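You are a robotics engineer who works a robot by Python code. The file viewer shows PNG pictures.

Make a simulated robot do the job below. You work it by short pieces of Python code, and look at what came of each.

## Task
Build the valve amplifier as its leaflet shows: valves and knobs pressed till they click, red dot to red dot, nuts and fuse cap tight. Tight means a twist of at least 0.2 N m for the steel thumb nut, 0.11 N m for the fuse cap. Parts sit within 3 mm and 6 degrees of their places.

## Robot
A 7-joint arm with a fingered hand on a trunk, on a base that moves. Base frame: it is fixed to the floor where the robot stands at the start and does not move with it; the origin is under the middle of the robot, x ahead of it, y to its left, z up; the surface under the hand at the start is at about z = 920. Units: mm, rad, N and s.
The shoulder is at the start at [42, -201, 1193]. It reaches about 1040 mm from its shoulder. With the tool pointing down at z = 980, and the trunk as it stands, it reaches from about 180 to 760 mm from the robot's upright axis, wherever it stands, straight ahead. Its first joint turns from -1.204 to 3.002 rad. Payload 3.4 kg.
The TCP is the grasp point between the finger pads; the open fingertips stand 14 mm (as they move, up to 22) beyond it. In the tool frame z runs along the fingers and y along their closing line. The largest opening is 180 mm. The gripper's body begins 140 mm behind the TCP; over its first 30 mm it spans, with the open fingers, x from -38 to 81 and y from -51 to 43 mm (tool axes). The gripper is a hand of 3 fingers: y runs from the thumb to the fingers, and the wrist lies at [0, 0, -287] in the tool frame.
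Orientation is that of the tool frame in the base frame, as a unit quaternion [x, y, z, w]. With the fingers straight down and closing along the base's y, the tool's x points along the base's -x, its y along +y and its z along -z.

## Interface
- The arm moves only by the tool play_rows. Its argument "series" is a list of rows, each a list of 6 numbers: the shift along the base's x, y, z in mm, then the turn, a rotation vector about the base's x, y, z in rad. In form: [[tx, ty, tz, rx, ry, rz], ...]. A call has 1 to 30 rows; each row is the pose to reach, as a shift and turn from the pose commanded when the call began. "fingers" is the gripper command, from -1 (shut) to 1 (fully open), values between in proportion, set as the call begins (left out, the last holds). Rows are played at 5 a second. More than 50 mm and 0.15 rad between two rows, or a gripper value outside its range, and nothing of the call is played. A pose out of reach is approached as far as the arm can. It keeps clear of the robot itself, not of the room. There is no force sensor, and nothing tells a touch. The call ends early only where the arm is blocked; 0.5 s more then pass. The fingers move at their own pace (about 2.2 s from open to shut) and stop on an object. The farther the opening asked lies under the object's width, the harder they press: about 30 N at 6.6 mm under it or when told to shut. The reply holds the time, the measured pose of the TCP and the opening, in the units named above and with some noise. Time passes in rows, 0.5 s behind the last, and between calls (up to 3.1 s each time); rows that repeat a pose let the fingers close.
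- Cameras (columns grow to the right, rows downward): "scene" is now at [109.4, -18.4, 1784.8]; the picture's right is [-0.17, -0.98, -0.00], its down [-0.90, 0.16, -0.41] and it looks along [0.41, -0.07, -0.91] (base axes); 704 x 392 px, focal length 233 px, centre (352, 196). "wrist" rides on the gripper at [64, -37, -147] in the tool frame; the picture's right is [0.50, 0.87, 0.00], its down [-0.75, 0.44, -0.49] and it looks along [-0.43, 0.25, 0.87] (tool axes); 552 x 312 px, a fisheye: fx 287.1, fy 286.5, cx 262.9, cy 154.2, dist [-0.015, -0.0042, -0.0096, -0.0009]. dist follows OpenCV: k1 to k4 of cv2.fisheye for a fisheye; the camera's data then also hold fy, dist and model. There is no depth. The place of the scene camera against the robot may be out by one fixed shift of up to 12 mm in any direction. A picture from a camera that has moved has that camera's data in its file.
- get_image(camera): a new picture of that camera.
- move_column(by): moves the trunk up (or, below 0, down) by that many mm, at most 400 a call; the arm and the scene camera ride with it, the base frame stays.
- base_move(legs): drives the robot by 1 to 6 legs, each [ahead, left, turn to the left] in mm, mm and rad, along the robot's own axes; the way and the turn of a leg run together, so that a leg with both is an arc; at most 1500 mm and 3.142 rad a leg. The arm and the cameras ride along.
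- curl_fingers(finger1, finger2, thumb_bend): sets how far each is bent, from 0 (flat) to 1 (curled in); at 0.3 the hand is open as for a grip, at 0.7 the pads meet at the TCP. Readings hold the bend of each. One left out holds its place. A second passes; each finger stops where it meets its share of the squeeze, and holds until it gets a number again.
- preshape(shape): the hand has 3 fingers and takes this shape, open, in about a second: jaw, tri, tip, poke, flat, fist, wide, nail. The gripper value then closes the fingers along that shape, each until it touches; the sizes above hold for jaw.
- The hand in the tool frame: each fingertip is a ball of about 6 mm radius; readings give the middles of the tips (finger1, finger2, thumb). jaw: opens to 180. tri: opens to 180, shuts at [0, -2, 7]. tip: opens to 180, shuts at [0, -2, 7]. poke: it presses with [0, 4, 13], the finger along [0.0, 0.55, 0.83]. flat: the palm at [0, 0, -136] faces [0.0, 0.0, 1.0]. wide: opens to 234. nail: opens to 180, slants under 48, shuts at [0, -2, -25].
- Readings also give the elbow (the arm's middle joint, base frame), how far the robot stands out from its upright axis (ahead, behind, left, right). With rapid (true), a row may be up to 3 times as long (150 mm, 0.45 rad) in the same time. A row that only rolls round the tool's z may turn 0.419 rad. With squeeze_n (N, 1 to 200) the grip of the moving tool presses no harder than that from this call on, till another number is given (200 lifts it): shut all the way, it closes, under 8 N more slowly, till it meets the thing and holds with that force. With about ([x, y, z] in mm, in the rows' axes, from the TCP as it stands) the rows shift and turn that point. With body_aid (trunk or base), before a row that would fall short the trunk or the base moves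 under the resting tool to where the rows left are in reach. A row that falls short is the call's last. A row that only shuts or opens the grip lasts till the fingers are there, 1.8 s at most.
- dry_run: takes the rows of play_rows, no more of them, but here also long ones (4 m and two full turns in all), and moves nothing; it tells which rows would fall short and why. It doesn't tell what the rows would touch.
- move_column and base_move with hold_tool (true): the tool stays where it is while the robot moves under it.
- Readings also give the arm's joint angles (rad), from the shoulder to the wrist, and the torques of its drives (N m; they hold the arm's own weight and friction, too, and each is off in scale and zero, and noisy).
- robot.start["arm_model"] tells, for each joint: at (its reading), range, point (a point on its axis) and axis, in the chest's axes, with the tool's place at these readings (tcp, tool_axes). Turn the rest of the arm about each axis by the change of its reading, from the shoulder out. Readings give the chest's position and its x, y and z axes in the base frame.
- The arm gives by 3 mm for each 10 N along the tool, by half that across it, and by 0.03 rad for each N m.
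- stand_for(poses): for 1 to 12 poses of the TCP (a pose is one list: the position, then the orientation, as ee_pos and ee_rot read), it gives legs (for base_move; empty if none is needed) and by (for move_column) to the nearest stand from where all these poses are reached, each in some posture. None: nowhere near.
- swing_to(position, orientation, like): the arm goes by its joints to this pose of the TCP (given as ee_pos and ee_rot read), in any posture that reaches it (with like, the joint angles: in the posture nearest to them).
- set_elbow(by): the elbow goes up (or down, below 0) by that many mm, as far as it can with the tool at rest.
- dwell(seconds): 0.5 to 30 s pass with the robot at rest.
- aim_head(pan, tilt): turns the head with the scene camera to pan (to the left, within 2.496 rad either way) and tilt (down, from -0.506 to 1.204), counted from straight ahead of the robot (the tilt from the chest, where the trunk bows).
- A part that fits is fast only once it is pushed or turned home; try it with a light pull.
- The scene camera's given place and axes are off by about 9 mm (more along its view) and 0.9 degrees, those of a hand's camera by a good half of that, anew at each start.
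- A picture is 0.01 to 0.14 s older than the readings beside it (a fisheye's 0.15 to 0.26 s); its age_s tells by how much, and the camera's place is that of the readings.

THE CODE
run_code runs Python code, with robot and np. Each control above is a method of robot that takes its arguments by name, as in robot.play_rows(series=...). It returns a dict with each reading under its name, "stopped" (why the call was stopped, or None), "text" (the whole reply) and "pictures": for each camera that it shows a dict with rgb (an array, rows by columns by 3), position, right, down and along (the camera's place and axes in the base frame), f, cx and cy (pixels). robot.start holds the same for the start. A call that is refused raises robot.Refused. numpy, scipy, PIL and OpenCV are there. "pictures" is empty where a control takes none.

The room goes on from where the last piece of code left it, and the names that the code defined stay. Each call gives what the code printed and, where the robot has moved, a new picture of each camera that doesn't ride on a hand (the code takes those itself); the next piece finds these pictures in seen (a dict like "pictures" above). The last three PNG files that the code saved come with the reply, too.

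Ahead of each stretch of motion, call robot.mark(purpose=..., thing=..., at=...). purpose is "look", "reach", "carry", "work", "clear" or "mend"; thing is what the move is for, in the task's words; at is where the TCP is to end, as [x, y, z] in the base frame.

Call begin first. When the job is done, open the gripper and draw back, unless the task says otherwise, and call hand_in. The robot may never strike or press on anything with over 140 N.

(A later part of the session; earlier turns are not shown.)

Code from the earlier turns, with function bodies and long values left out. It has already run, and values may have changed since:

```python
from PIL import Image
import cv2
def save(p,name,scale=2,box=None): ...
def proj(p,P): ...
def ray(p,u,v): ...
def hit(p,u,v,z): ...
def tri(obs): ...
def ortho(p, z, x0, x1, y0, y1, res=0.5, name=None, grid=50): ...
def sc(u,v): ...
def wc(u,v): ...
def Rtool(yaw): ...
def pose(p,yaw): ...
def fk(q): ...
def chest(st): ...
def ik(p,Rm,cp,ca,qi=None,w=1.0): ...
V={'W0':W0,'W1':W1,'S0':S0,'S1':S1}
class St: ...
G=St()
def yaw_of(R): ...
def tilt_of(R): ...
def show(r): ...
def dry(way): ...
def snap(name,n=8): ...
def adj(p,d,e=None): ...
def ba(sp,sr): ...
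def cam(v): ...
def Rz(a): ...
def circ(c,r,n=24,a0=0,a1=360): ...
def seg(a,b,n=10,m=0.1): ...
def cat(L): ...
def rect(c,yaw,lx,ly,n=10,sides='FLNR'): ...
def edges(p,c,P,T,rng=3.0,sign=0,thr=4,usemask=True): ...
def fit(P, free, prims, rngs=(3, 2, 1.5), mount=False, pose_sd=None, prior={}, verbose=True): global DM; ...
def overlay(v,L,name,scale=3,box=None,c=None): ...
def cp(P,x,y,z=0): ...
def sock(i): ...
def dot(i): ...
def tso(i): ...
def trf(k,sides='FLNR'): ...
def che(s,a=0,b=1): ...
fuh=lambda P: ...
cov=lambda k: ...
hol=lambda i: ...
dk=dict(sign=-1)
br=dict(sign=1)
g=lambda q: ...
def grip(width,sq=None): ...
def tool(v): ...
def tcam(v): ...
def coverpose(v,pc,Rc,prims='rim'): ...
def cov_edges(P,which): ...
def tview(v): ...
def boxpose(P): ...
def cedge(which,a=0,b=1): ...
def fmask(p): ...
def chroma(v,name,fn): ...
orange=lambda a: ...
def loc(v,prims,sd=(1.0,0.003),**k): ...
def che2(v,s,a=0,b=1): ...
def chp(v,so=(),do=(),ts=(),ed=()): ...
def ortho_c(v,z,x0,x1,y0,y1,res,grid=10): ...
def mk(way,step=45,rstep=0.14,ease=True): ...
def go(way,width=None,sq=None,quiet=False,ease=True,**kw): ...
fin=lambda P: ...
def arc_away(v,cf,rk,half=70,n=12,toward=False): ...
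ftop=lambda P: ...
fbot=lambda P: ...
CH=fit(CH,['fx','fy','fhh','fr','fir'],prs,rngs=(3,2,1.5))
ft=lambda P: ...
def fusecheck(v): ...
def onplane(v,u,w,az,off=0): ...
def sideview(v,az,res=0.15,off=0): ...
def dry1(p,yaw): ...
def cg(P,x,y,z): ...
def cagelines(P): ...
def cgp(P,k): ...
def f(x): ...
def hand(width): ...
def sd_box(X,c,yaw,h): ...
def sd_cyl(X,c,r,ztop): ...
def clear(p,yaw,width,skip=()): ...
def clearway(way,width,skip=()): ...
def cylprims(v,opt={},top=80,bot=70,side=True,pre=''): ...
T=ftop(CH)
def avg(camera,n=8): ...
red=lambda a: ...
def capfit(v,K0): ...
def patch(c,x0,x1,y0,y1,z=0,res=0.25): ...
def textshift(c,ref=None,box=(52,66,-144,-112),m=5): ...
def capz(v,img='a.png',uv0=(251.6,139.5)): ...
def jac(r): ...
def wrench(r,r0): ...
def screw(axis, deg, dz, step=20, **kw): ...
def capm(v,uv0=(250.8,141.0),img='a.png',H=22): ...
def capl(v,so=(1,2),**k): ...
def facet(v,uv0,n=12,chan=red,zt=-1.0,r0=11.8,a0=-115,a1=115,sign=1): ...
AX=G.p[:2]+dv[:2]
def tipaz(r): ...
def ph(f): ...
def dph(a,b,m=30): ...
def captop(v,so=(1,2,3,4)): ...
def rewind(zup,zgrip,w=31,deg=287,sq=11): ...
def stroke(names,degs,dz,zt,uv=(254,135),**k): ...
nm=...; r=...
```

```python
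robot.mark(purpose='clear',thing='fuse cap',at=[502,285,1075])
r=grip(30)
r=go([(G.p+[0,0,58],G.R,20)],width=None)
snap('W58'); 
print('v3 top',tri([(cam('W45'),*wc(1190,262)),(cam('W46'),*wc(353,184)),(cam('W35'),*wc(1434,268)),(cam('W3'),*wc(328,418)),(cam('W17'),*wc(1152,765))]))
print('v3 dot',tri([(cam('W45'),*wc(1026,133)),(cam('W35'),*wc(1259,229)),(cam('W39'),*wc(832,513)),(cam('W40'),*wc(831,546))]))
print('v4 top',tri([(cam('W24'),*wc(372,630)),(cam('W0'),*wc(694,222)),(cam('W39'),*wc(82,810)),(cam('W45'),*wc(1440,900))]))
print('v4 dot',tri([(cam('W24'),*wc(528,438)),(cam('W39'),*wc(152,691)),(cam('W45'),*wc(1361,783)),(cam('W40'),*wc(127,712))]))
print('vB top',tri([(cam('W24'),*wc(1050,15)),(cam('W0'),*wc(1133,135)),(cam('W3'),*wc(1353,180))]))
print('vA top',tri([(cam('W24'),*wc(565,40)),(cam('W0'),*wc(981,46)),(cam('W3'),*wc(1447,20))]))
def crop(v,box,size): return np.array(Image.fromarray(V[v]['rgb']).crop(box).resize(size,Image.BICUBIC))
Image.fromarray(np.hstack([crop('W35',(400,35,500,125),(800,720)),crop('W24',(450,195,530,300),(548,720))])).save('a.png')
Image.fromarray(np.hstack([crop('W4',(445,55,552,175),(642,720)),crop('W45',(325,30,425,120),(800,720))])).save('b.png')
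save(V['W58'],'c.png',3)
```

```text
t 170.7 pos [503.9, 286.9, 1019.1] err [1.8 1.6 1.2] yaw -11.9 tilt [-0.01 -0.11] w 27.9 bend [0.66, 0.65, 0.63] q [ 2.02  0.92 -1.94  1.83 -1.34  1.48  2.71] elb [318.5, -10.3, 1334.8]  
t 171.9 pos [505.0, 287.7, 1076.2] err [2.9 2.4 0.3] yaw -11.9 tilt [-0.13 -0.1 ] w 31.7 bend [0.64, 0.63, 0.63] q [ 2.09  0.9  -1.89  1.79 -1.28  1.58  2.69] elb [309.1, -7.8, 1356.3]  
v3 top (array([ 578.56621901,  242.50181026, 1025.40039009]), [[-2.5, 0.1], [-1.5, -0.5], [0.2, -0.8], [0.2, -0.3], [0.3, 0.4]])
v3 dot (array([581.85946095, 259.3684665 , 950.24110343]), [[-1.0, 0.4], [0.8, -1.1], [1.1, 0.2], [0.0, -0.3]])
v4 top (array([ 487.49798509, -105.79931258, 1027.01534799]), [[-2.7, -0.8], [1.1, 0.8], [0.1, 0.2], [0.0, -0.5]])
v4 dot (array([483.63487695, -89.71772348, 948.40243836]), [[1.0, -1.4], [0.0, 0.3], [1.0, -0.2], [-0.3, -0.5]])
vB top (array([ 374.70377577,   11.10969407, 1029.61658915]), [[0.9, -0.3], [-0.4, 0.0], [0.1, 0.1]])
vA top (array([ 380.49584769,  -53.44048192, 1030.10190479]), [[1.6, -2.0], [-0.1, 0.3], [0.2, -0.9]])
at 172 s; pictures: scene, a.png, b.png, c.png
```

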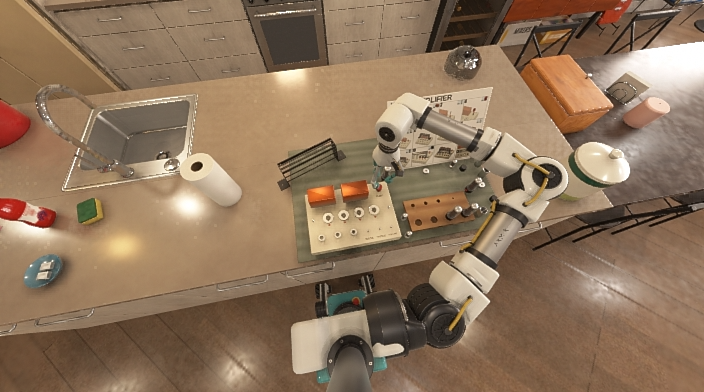

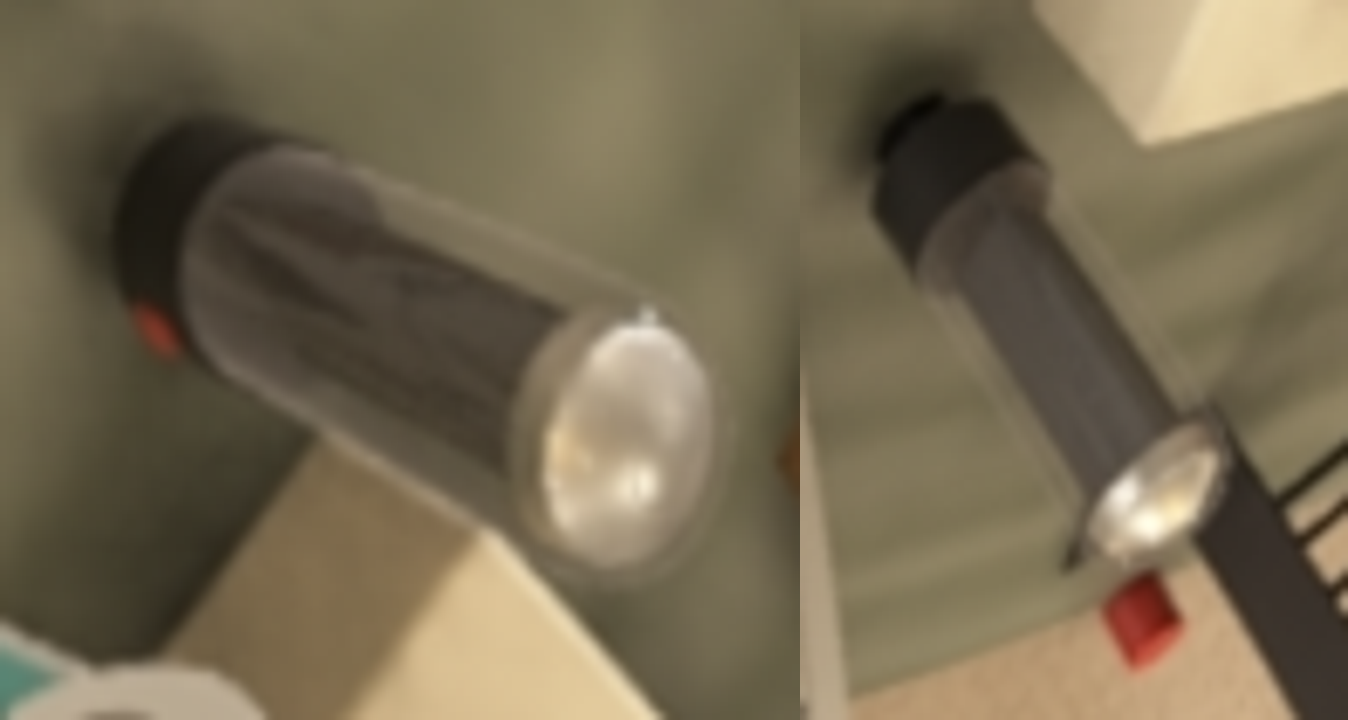

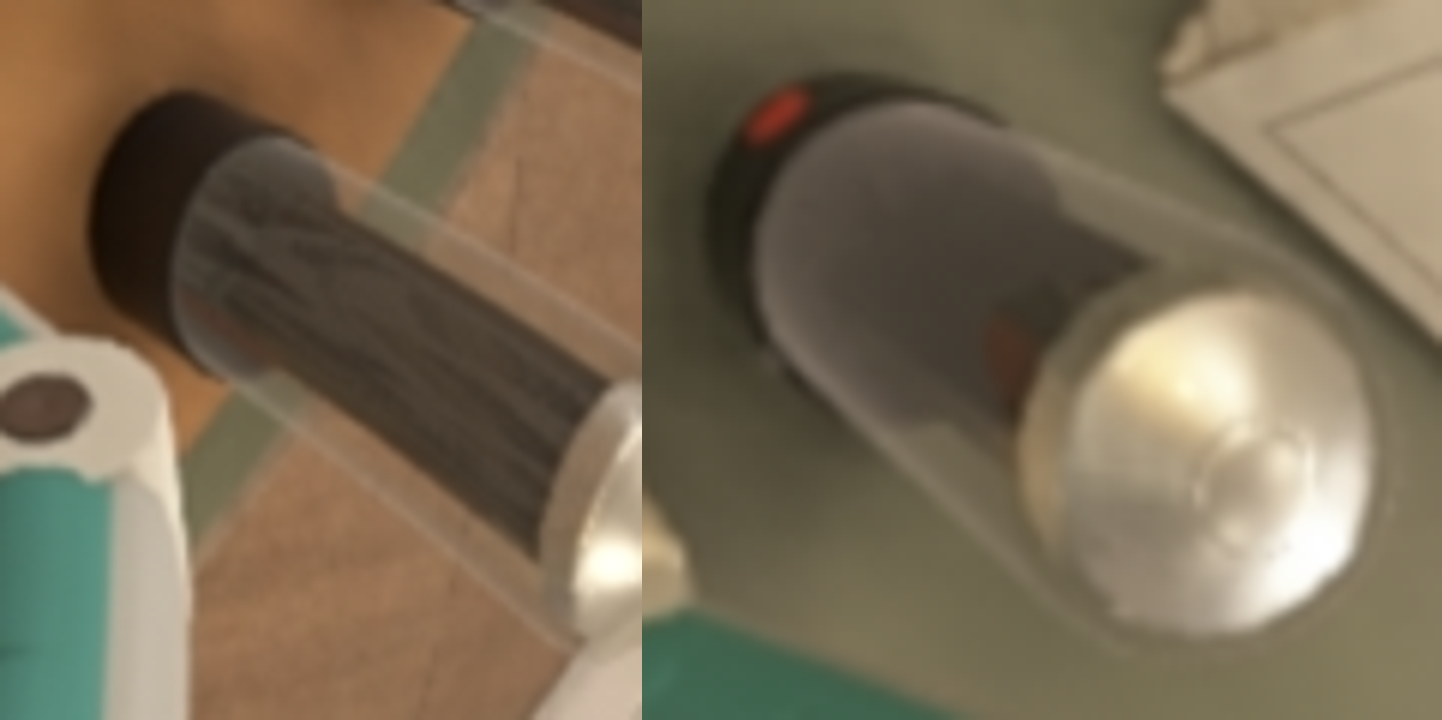

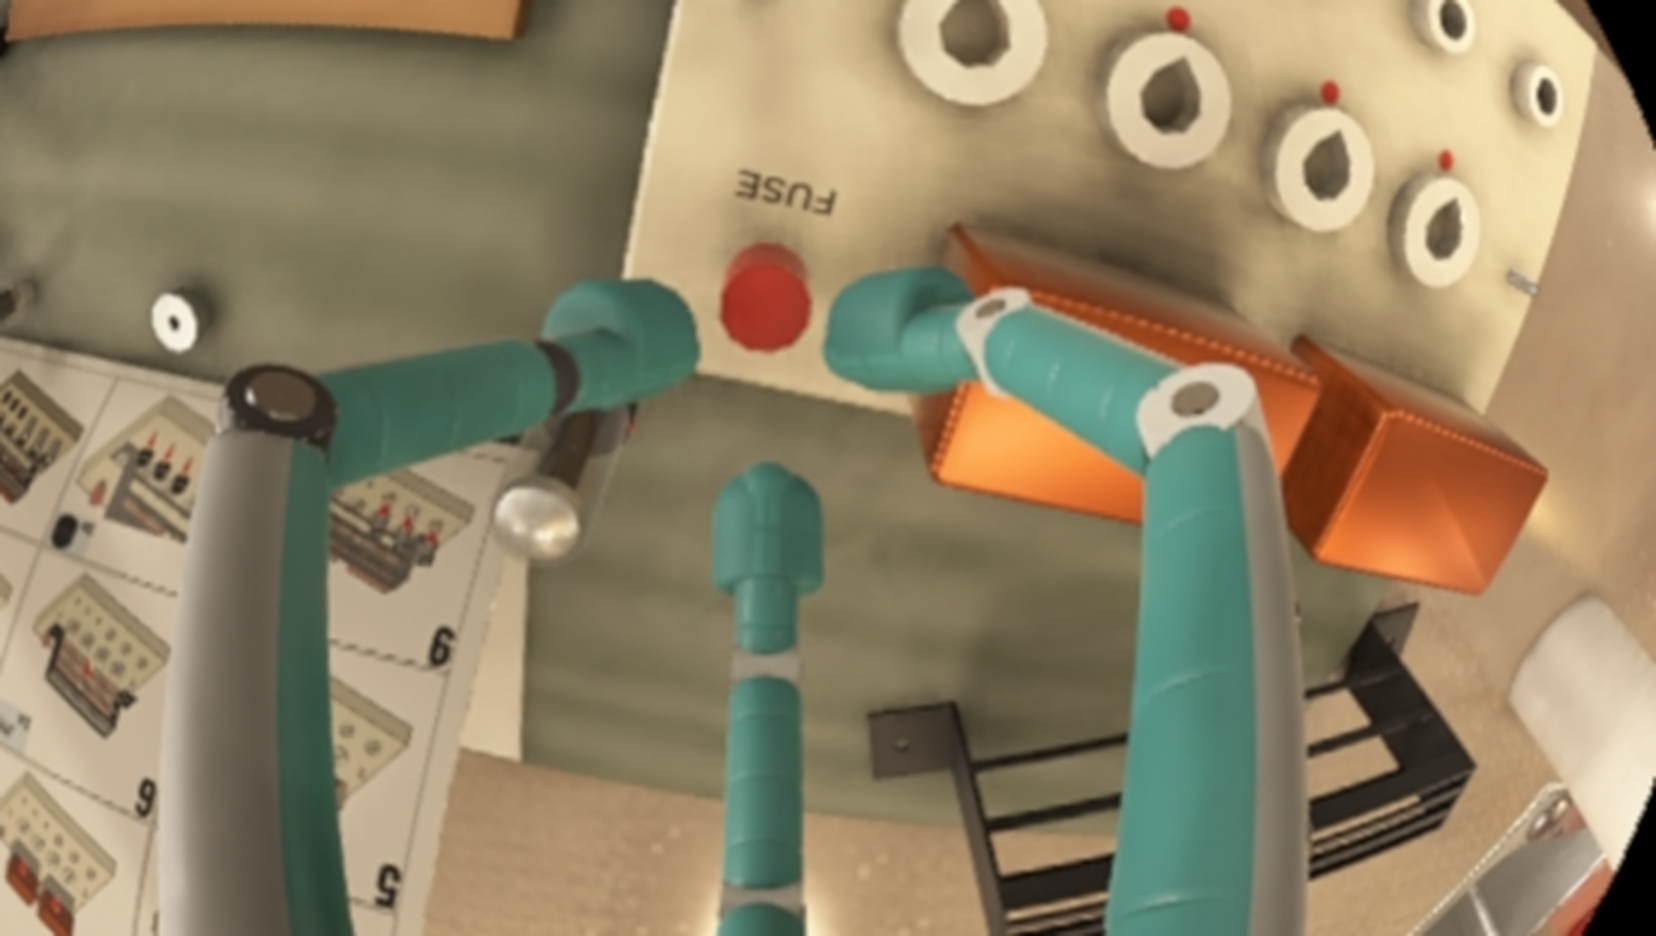

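```python
import inspect
s=avg('scene'); save(s,'sc.png',2)
print(G.p,yaw_of(G.R))
```

```text
[ 502.05962764  285.34196288 1075.90332703] -11.999999999999972
at 172 s; pictures: sc.png
```

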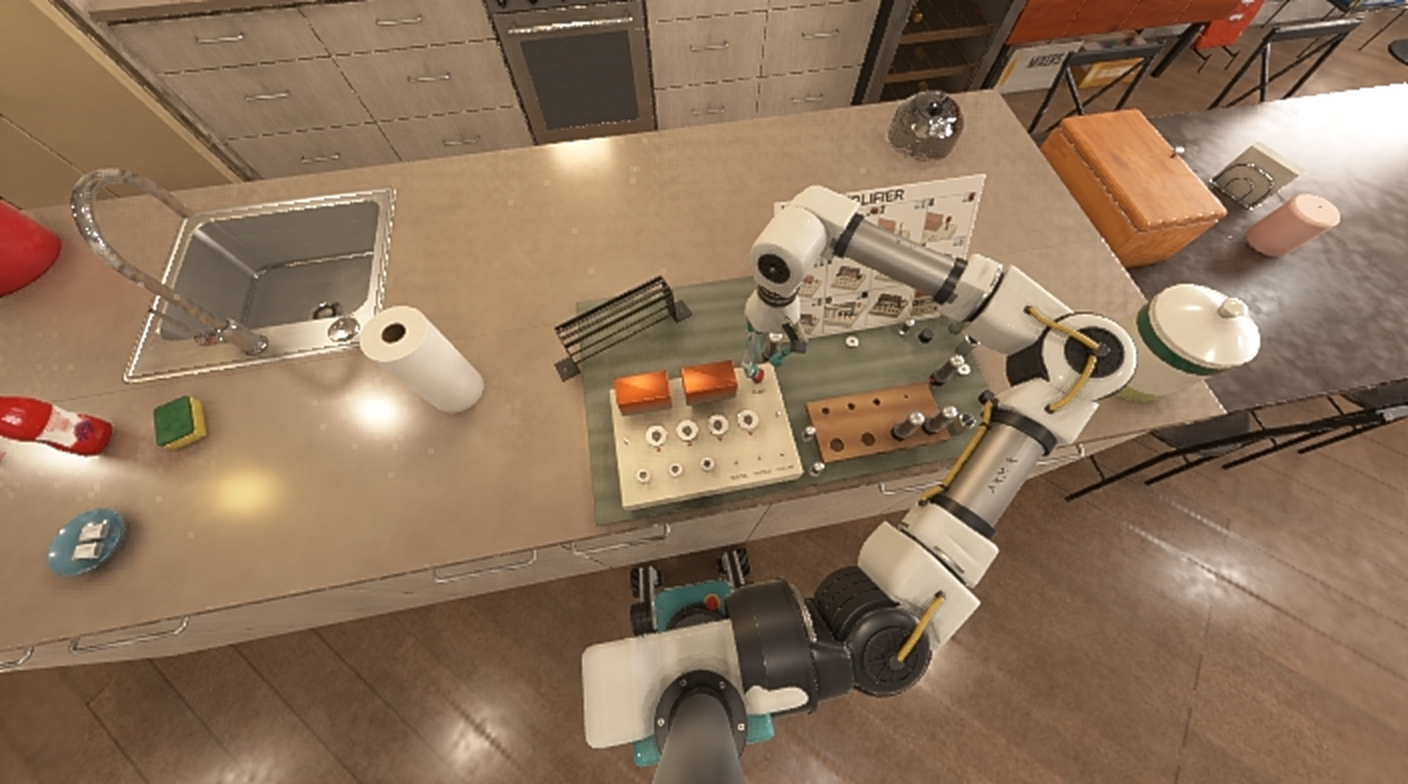

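```python
print(CH); print(list(V.keys()))
snap('W59'); save(V['W59'],'w.png',2.5)
```

```text
{'x': np.float64(411.02786619272575), 'y': np.float64(407.1071511635687), 'yaw': np.float64(5.010161622267563), 'z': np.float64(978.7676885560276), 'pitch': 60, 'sh': np.float64(11.367648142915224), 'sr': np.float64(19.93948371761363), 'dx': np.float64(-25.307138700846924), 'dr': np.float64(3.79217276391099), 'tx': np.float64(-71.97639302928009), 'ty0': np.float64(5.059772046206369), 'tp': 60, 'tr': 12.5, 'th': np.float64(11.793965366747056), 'tir': np.float64(6.916799476534914), 'Rx': 82, 'Ry': -30, 'Lx': 82, 'Ly': 100, 'Tw': np.float64(47.25141839401335), 'Tl': np.float64(93.11496627723486), 'Th': np.float64(53.481636062984094), 'xF': np.float64(120.69368251249186), 'xN': np.float64(-121.03541726796895), 'yL': np.float64(171.02727223127502), 'yR': np.float64(-170.8786061404868), 'fx': np.float64(81.86567104311779), 'fy': np.float64(-128.00378914151375), 'fhh': np.float64(22.035638471232673), 'fr': np.float64(6.6589594220360455), 'Ax': np.float64(497.497181237533), 'Ay': np.float64(140.13295754858396), 'Az': np.float64(984.5082453098731), 'Ayaw': np.float64(8.313980567181778), 'Aw': np.float64(54.1502848223848), 'Al': np.float64(102.3541248350697), 'h1x': np.float64(438.85428742302514), 'h1y': np.float64(148.54839009334634), 'h3x': np.float64(448.5216963659864), 'h3y': np.float64(38.18061066856191), 'hz': np.float64(943.046103665007), 'hr': np.float64(7.524461963208495), 'rho': np.float64(5.000419864251459), 'fir': np.float64(3.4827519935891913)}
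['W0', 'W1', 'S0', 'S1', 'W2', 'S2', 'W3', 'S3', 'W3b', 'W4', 'W5', 'W6', 'S6', 'W7', 'W8', 'S8', 'W9', 'W10', 'W11', 'W10t', 'W11t', 'W12', 'W12o', 'W13', 'W13t', 'W14', 'W14t', 'W15', 'W15t', 'W16', 'W17', 'W18', 'W19', 'W20', 'W21', 'W22', 'W23', 'W24', 'W25', 'W26', 'W27', 'W28', 'W29', 'W30', 'W31', 'W32', 'W33', 'W34', 'S35', 'W35', 'W36', 'W37', 'W38', 'W39', 'W40', 'W41', 'W41r', 'W42', 'W42r', 'W43', 'W43r', 'W44', 'W44r', 'W45', 'W45r', 'W46', 'W46r', 'W47', 'W47r', 'W38t', 'W38tr', 'W39t', 'W39tr', 'W41t', 'W41tr', 'W42t', 'W42tr', 'W43t', 'W43tr', 'W44t', 'W44tr', 'W45t', 'W45tr', 'W46t', 'W46tr', 'W47t', 'W47tr', 'W48', 'W48r', 'W48t', 'W48tr', 'W49', 'W49t', 'W49tr', 'W50', 'W50t', 'W50tr', 'W51', 'W51t', 'W51tr', 'W52', 'W52t', 'W52tr', 'W53', 'W53t', 'W53tr', 'W54', 'W54t', 'W54tr', 'W55', 'W55t', 'W55tr', 'W56', 'W56t', 'W56tr', 'W57', 'W57t', 'W57tr', 'W52r', 'W57r', 'C40', 'C40t', 'C40tr', 'C41', 'C41t', 'C41tr', 'C42', 'C42t', 'C42tr', 'C43', 'C43t', 'C43tr', 'C43r', 'C50', 'C50t', 'C50tr', 'C51', 'C51t', 'C51tr', 'C52', 'C52t', 'C52tr', 'W58']
at 172 s; pictures: w.png
```

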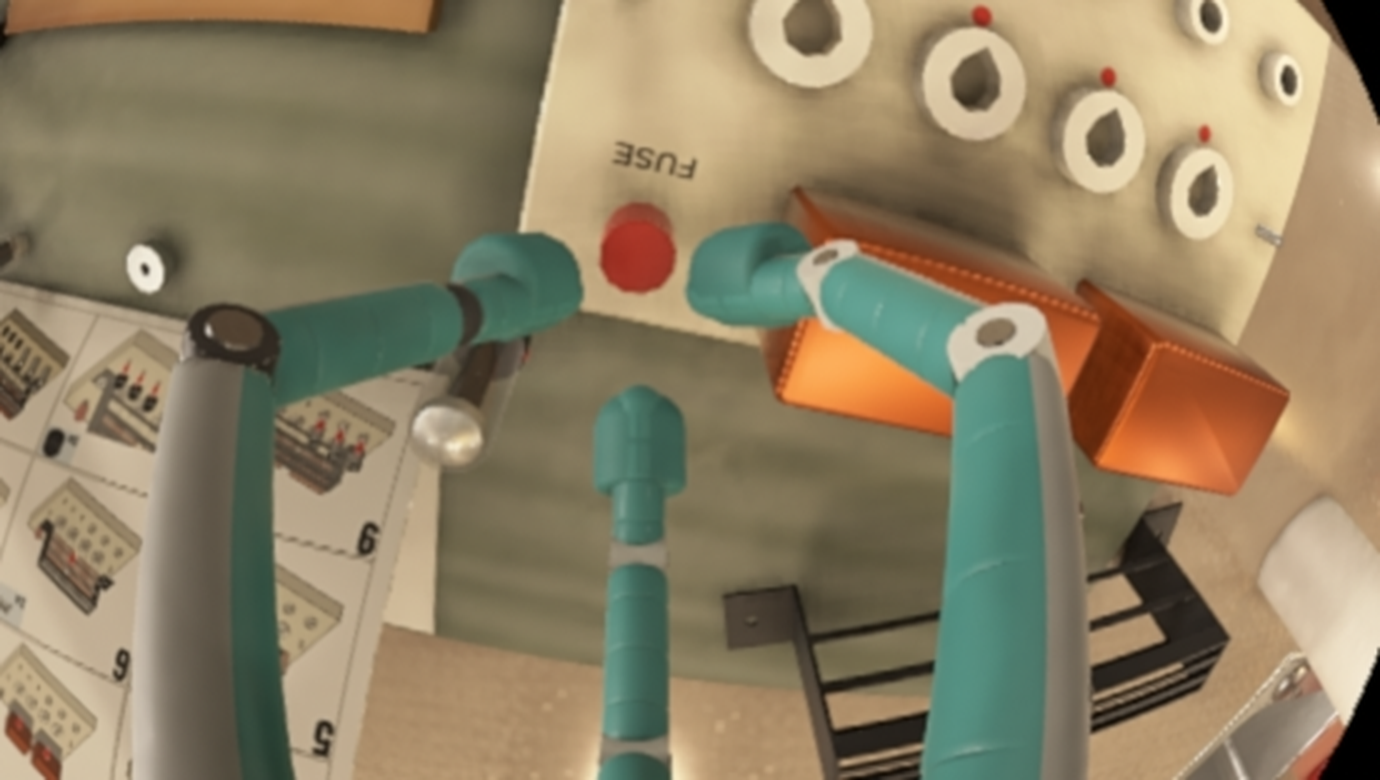

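```python
robot.mark(purpose='reach',thing='big valve',at=[380.5,-53.4,1015])
r=go([((400,0,1076),3),((380.5,-53.4,1064),5,30)],width=56)
snap('W60'); save(V['W60'],'w.png',2.5)
```

```text
t 174.8 pos [380.4, -51.1, 1063.7] err [-0.1  2.3 -0.3] yaw 4.9 tilt [ 0.12 -0.22] w 56.5 bend [0.58, 0.58, 0.57] q [ 2.27  1.74 -1.84  1.82 -1.59  1.97  1.64] elb [63.0, -128.1, 1217.9]
at 175 s; pictures: scene, w.png
```

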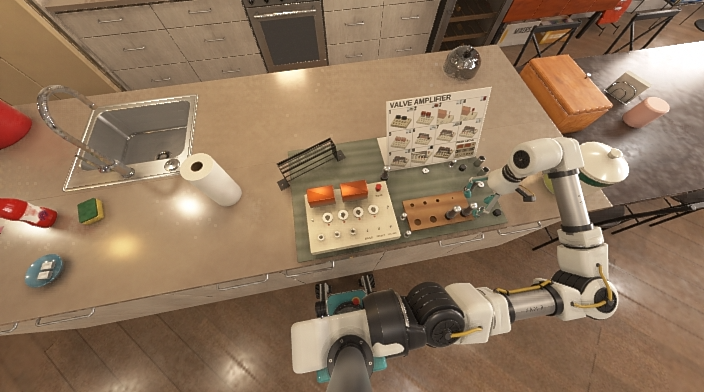

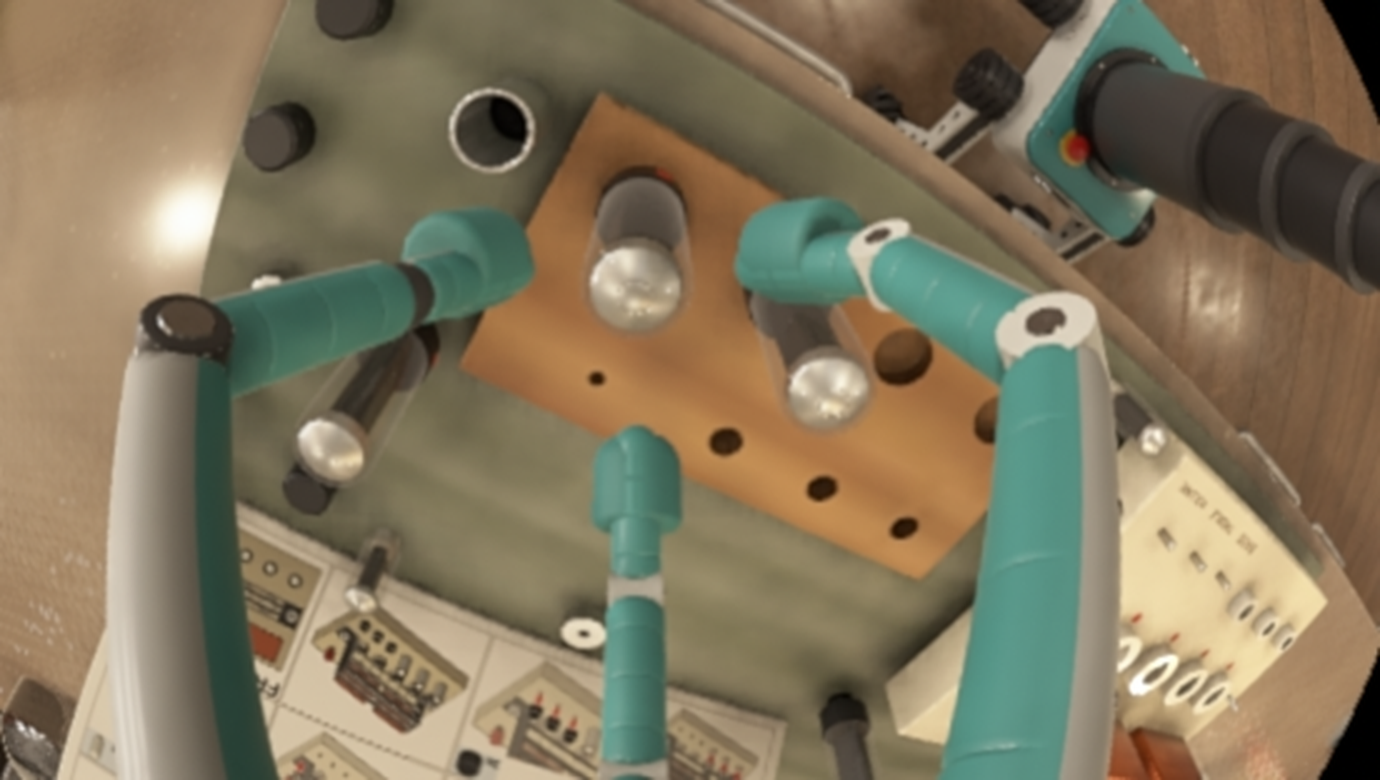

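```python
save(V['W60'],'w.png',12,(222,58,290,142))
save(V['W60'],'w2.png',8,(100,110,190,215))
print(tool('W60')[0])
c=cam('W60')
print(hit(c,254.2,114.5,1025),hit(c,265.6,70,955))
```

```text
[ 381.48088957  -51.86814241 1064.62299094]
[ 383.04899182  -52.44151335 1025.        ] [364.70935307 -54.90032176 955.        ]
at 175 s; pictures: w.png, w2.png
```

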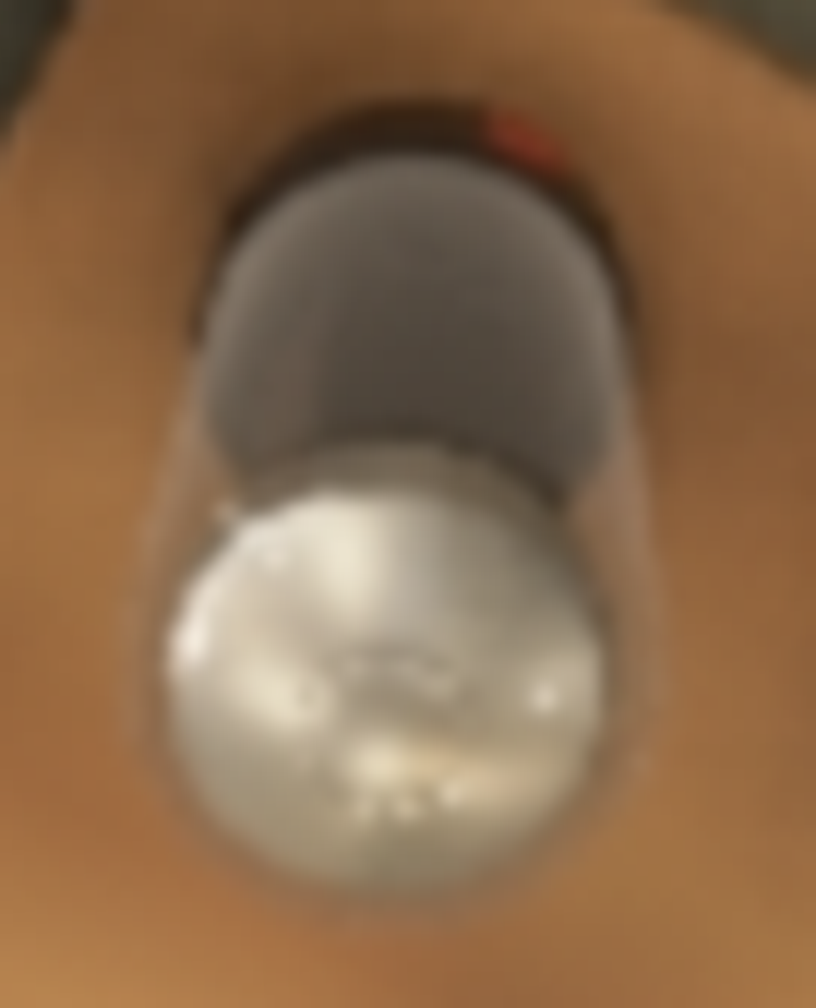

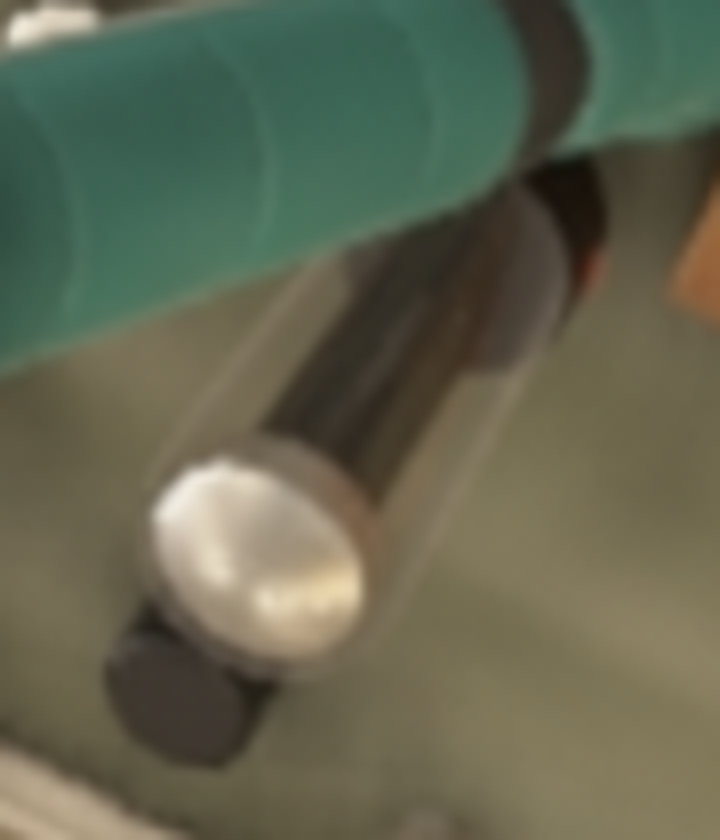

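```python
def vprims(v,base=True,glass=True,top=True):
    C=V[v]['position']; out=[]
    ax=lambda P,z:np.array([P['x']+P.get('tx',0)*(z-P['z0']),P['y']+P.get('ty',0)*(z-P['z0']),z])
    def sides(rk,za,zb):
        def f(P):
            d=ax(P,P['z0'])-C; d[2]=0; D=np.linalg.norm(d); a=np.arctan2(d[1],d[0]); b=np.arccos(-P[rk]/D); L=[]
            for s in (-1,1):
                o=P[rk]*np.array([np.cos(a+s*b),np.sin(a+s*b),0]); A,B=ax(P,P['z0']+zb)+o,ax(P,P['z0']+za)+o
                L.append(seg(A,B,10) if s>0 else seg(B,A,10))
            return cat(L)
        return f
    if base:
        out.append((v,arc_away(v,lambda P:ax(P,P['z0']),'rb',75,14,toward=True),{}))
        out.append((v,arc_away(v,lambda P:ax(P,P['z0']+P['hb']),'rg',70,14,toward=True),{}))
    if glass: out.append((v,sides('rg',30,68),dict(thr=2)))
    return out
PA=dict(x=382.5,y=-52.8,z0=943,rb=17,rg=16,hb=20)
pr=vprims('W60')
PA=fit(PA,['x','y','rb','rg','hb'],pr,rngs=(2.5,1.5,1.2))
overlay('W60',[q[1](PA) for q in pr]+[circ([PA['x'],PA['y'],1022],13,24),np.array([[PA['x'],PA['y'],1030]])],'w.png',12,(222,58,290,142))
def dotuv(v,box):
    a=V[v]['rgb'][box[1]:box[3],box[0]:box[2]].astype(float); g=a[...,0]-1.75*a[...,1]; g=np.maximum(0,g-0.35*g.max()); Y,X=np.mgrid[box[1]:box[3],box[0]:box[2]]
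    return (g*X).sum()/g.sum(),(g*Y).sum()/g.sum()
def oncyl(c,u,v,x,y,r):
    o=c['position']; d=ray(c,u,v); d=d[1] if isinstance(d,tuple) else d
    e=o[:2]-[x,y]; A=d[:2]@d[:2]; B=e@d[:2]; Cc=e@e-r*r; t=(-B-np.sqrt(max(B*B-A*Cc,0)))/A; p=o+t*d
    return p,np.degrees(np.arctan2(p[1]-y,p[0]-x))%360
uv=dotuv('W60',(259,64,273,76)); print(uv,oncyl(cam('W60'),*uv,PA['x'],PA['y'],PA['rb']+0.3))
```

```text
n 45 med|res| px 0.14 cost 18 x=378.48(1.03) y=-55.42(0.59) rb=12.90(1.08) rg=14.90(0.27) hb=31.83(4.18)
(np.float64(265.19065701165664), np.float64(69.5483927940657)) (array([365.29842934, -54.90688757, 950.84256217]), np.float64(177.7870202345389))
at 175 s; pictures: w.png
```

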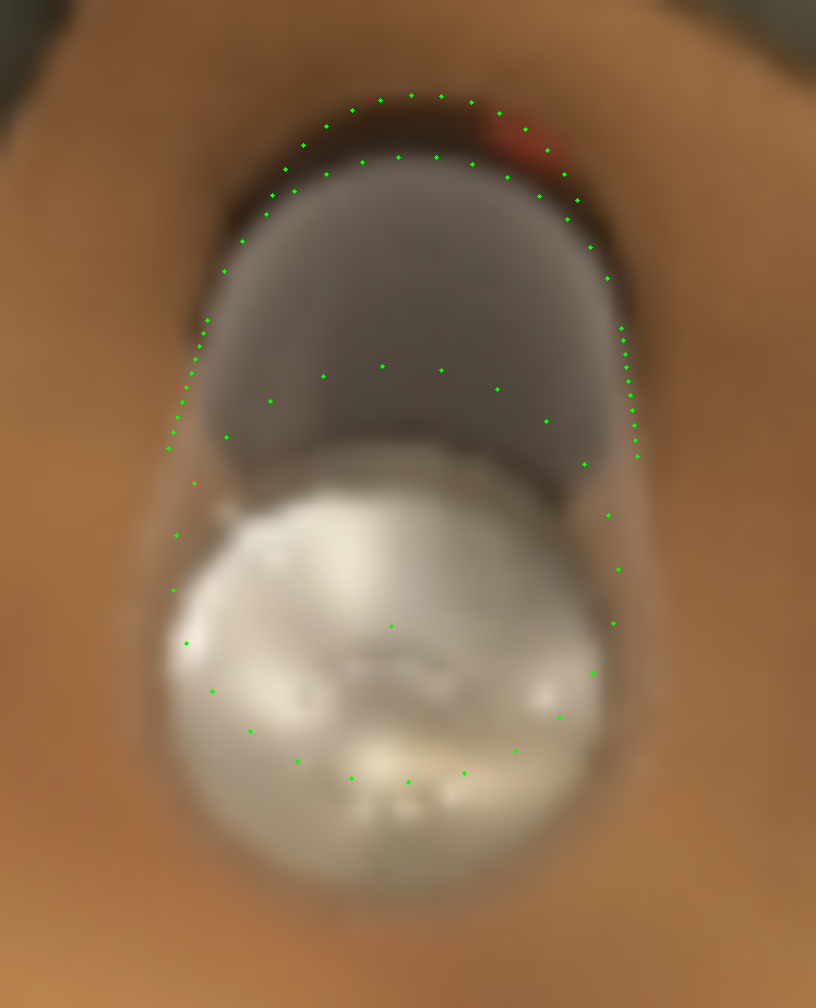

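```python
ims=[]
for v in V:
    if not(v[0]=='W' and v[1:].isdigit()): continue
    c=cam(v)
    for nm,(x,y) in dict(v3=(578.6,242.5),vB=(374.7,11.1)).items():
        uv=proj(c,np.array([[x,y,930],[x,y,1030]])); L=np.linalg.norm(uv[0]-uv[1])
        if (uv>8).all() and (uv[:,0]<540).all() and (uv[:,1]<304).all() and L>55: print(v,nm,uv.round().ravel(),round(L),end=' | ')
```

```text
W4 v3 [ 95. 144.  28. 222.] 103 | W5 v3 [ 92. 145.  24. 224.] 104 | W17 v3 [363. 204. 385. 258.] 58 | W21 v3 [129.  83.  83. 118.] 58 | W22 v3 [128.  88.  81. 125.] 60 | W23 v3 [108. 102.  47. 153.] 79 | W24 v3 [467. 215. 504. 271.] 67 | W25 v3 [482. 229. 519. 289.] 70 | W26 v3 [481. 230. 518. 291.] 71 | W27 v3 [481. 230. 518. 291.] 71 | W28 v3 [467. 208. 505. 263.] 66 | W29 v3 [179. 122. 144. 177.] 65 | W30 v3 [180. 124. 145. 180.] 67 | W31 v3 [178. 124. 142. 182.] 68 | W32 v3 [176. 126. 139. 186.] 70 | W33 v3 [174. 133. 135. 198.] 77 | W34 v3 [175. 134. 135. 201.] 77 | W35 v3 [422.  60. 481.  90.] 66 | W39 v3 [262. 166. 263. 233.] 66 | W40 v3 [260. 176. 259. 251.] 75 | W41 v3 [261. 176. 261. 251.] 75 | W42 v3 [259. 178. 259. 253.] 75 | W43 v3 [334. 142. 365. 211.] 76 | W44 v3 [333. 143. 364. 213.] 76 | W45 v3 [347.  56. 397.  89.] 60 | W46 v3 [169.  37. 112.  62.] 63 | W47 v3 [192. 158. 164. 231.] 78 | W48 v3 [299. 166. 313. 238.] 73 | W48 vB [ 80. 224.  49. 276.] 61 | W49 v3 [305. 167. 322. 241.] 76 | W49 vB [ 81. 226.  49. 280.] 62 | W51 v3 [165.  52. 109.  84.] 65 | W52 v3 [196. 158. 169. 231.] 77 | W53 v3 [304. 168. 320. 243.] 76 | W53 vB [ 80. 227.  49. 281.] 62 | W54 vB [425. 241. 452. 297.] 62 | W56 v3 [165.  57. 110.  93.] 66 | W57 v3 [196. 158. 169. 231.] 78 |
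at 175 s; pictures: none, as the robot has not moved
```

```python
def vmodel(x,y,z0,rb=17,rg=15,hb=22,ht=87):
    return [circ([x,y,z0],rb,20),circ([x,y,z0+hb],rb,20),circ([x,y,z0+ht-10],rg,20),np.array([[x,y,z0+ht],[x,y,z0-11]])]
ims=[]
for v in ('W5','W23','W41','W33'):
    im=overlay(v,vmodel(578.6,242.5,940.5),None,box='auto'); ims.append(cv2.resize(im,(int(im.shape[1]*760/im.shape[0]),760)))
Image.fromarray(np.hstack(ims)).save('w.png')
```

```text
box (2, 117, 118, 244) scale 7.874
box (27, 73, 133, 177) scale 9.615
box (226, 152, 295, 266) scale 8.772
box (106, 105, 204, 219) scale 8.772
at 175 s; pictures: none, as the robot has not moved
```

View w.png

```text
The path w.png is not an absolute path, it should start with `/`. Maybe you meant /w.png?
```

```python
import os; print(os.getcwd(),[i.shape for i in ims])
Image.fromarray(np.hstack(ims[:2])).save('a1.png'); Image.fromarray(np.hstack(ims[2:])).save('a2.png')
```

```text
/workdir/runs/start0 [(760, 693, 3), (760, 774, 3), (760, 459, 3), (760, 652, 3)]
at 175 s; pictures: a1.png, a2.png
```

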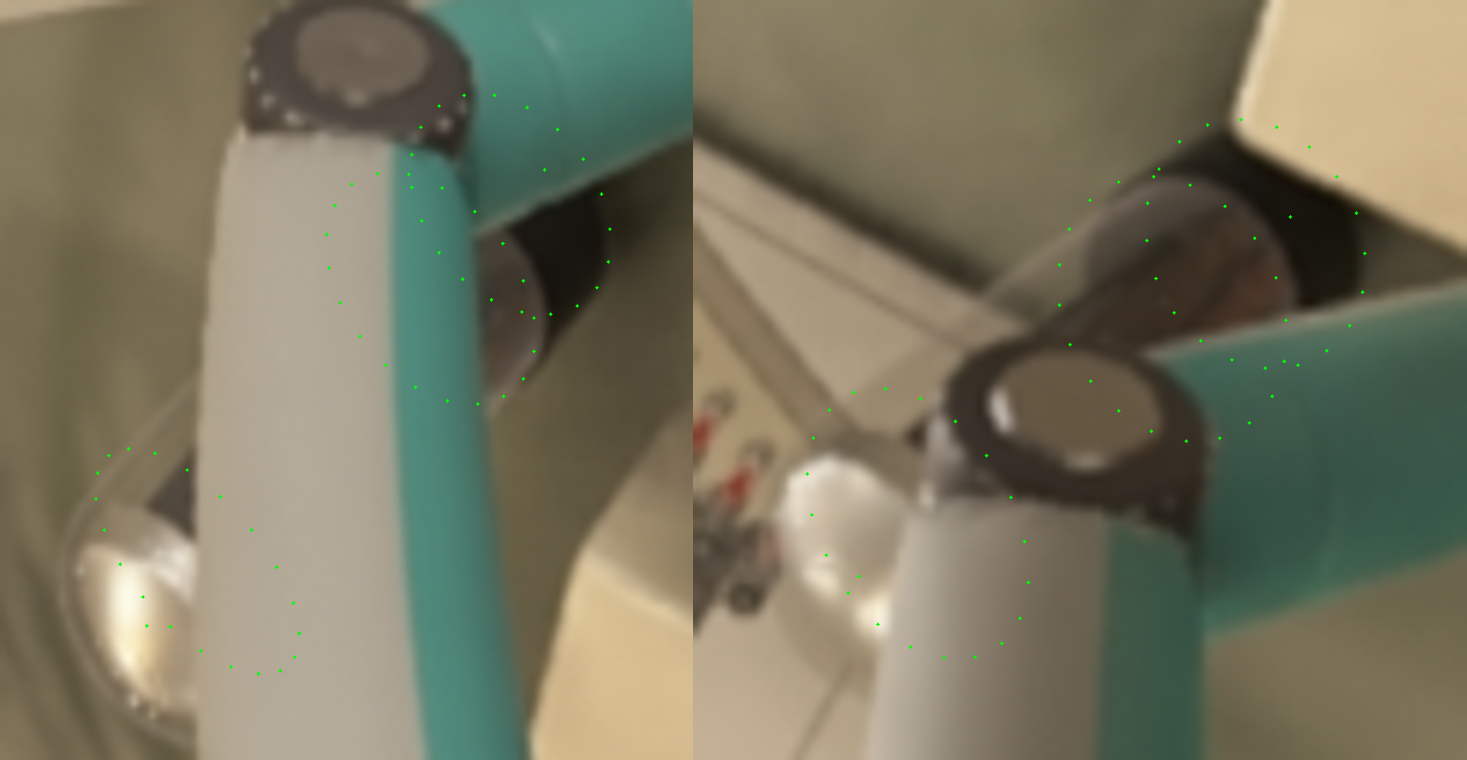

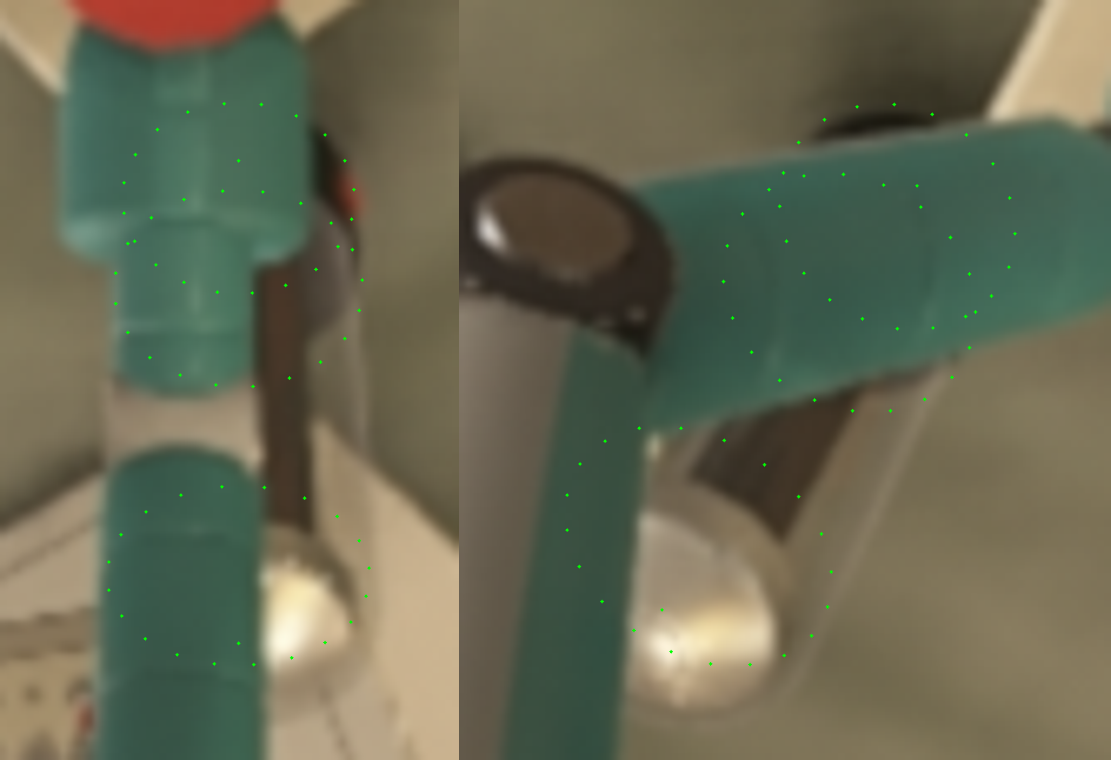

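```python
def vprims(v,foot=85,sides=((28,50),(50,80)),basebot=0):
    C=V[v]['position']; out=[]
    ax=lambda P,h:np.array([P['x']+P.get('tx',0)*h,P['y']+P.get('ty',0)*h,P['z0']+h])
    def sd(rk,za,zb):
        def f(P):
            d=ax(P,(za+zb)/2)-C; d[2]=0; D=np.linalg.norm(d); a=np.arctan2(d[1],d[0]); b=np.arccos(-P[rk]/D); L=[]
            for s in (-1,1):
                o=P[rk]*np.array([np.cos(a+s*b),np.sin(a+s*b),0]); A,B=ax(P,zb)+o,ax(P,za)+o
                L.append(seg(A,B,8) if s>0 else seg(B,A,8))
            return cat(L)
        return f
    if foot: out.append((v,arc_away(v,lambda P:ax(P,P['hb']),'rg',foot,18,toward=True),br))
    for za,zb in sides: out.append((v,sd('rg',za,zb),dict(thr=2)))
    if basebot: out.append((v,arc_away(v,lambda P:ax(P,0),'rb',basebot,14,toward=True),dk))
    return out
PA=dict(x=381,y=-54,z0=943,rb=16.5,rg=15.5,hb=20)
pr=vprims('W60',foot=65,sides=((55,85),))
PA=fit(PA,['x','y','rg'],pr,rngs=(2,1.5,1.2))
overlay('W60',[q[1](PA) for q in pr]+[circ([PA['x'],PA['y'],943],16.5,24),circ([PA['x'],PA['y'],1033],13,24),circ([PA['x'],PA['y'],1031],PA['rg'],24),np.array([[PA['x'],PA['y'],1040]])],'a1.png',12,(222,58,290,142))
print(oncyl(cam('W60'),*uv_,PA['x'],PA['y'],16.8) if (uv_:=dotuv('W60',(259,64,273,76))) else 0)
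```

```text
n 34 med|res| px 0.13 cost 5 x=381.61(0.14) y=-53.51(0.10) rg=15.89(0.09)
(array([364.89658844, -55.20585838, 953.14122653]), np.float64(185.8103259703297))
at 175 s; pictures: a1.png
```

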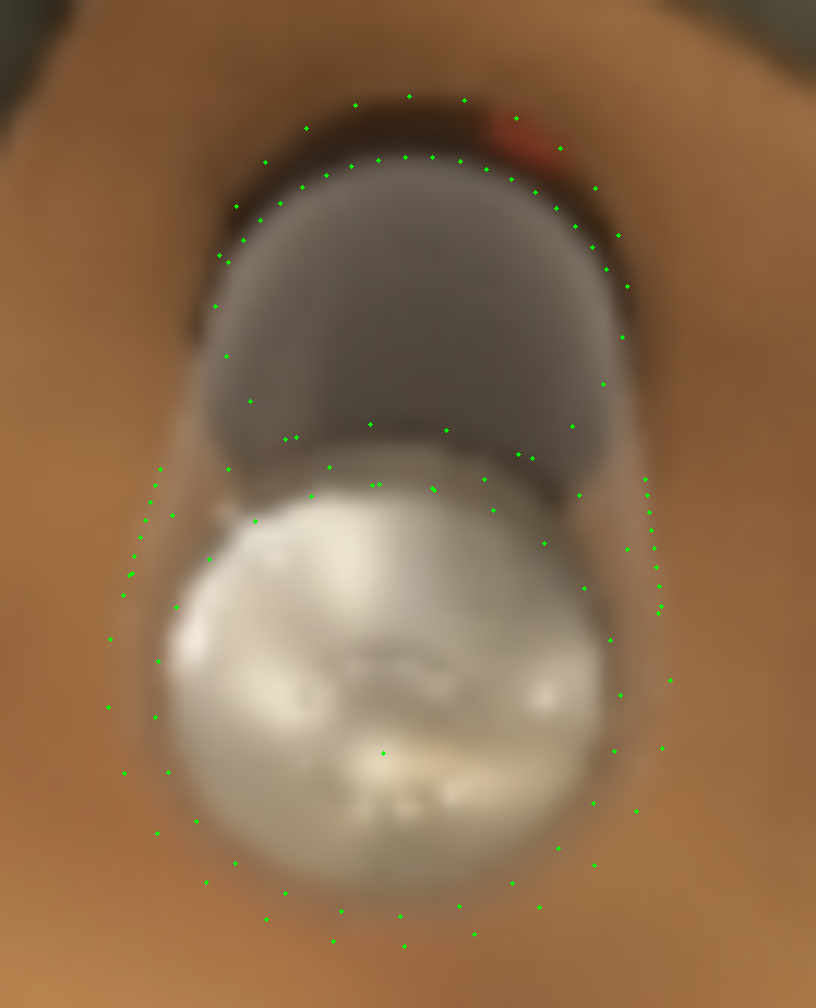

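```python
r=go([((380.6,-55.0,1045),5.5,25),((380.6,-55.0,1012),5.5,20)],width=50)
r=grip(15,20); print(r['fingertips'])
snap('W61'); save(V['W61'],'a1.png',7,(180,40,330,190)); print(tool('W61')[0])
```

```text
t 176.2 pos [382.2, -53.8, 1012.0] err [1.6 1.2 0. ] yaw 5.5 tilt [-0.1  -0.23] w 50.4 bend [0.59, 0.59, 0.59] q [ 2.19  1.78 -1.89  1.84 -1.63  1.85  1.62] elb [42.5, -127.0, 1208.8]  
t 177.6 pos [382.2, -53.7, 1011.9] err [ 1.6  1.3 -0.1] yaw 5.5 tilt [-0.1  -0.23] w 27.0 bend [0.64, 0.64, 0.64] q [ 2.19  1.78 -1.89  1.84 -1.63  1.85  1.62] elb [42.5, -127.0, 1208.8]  
[[17.1, 8.7, 6.8], [-17.1, 9.5, 6.8], [0.0, -16.6, 6.0]]
[ 381.0780321   -53.93676998 1012.99632615]
at 178 s; pictures: scene, a1.png
```

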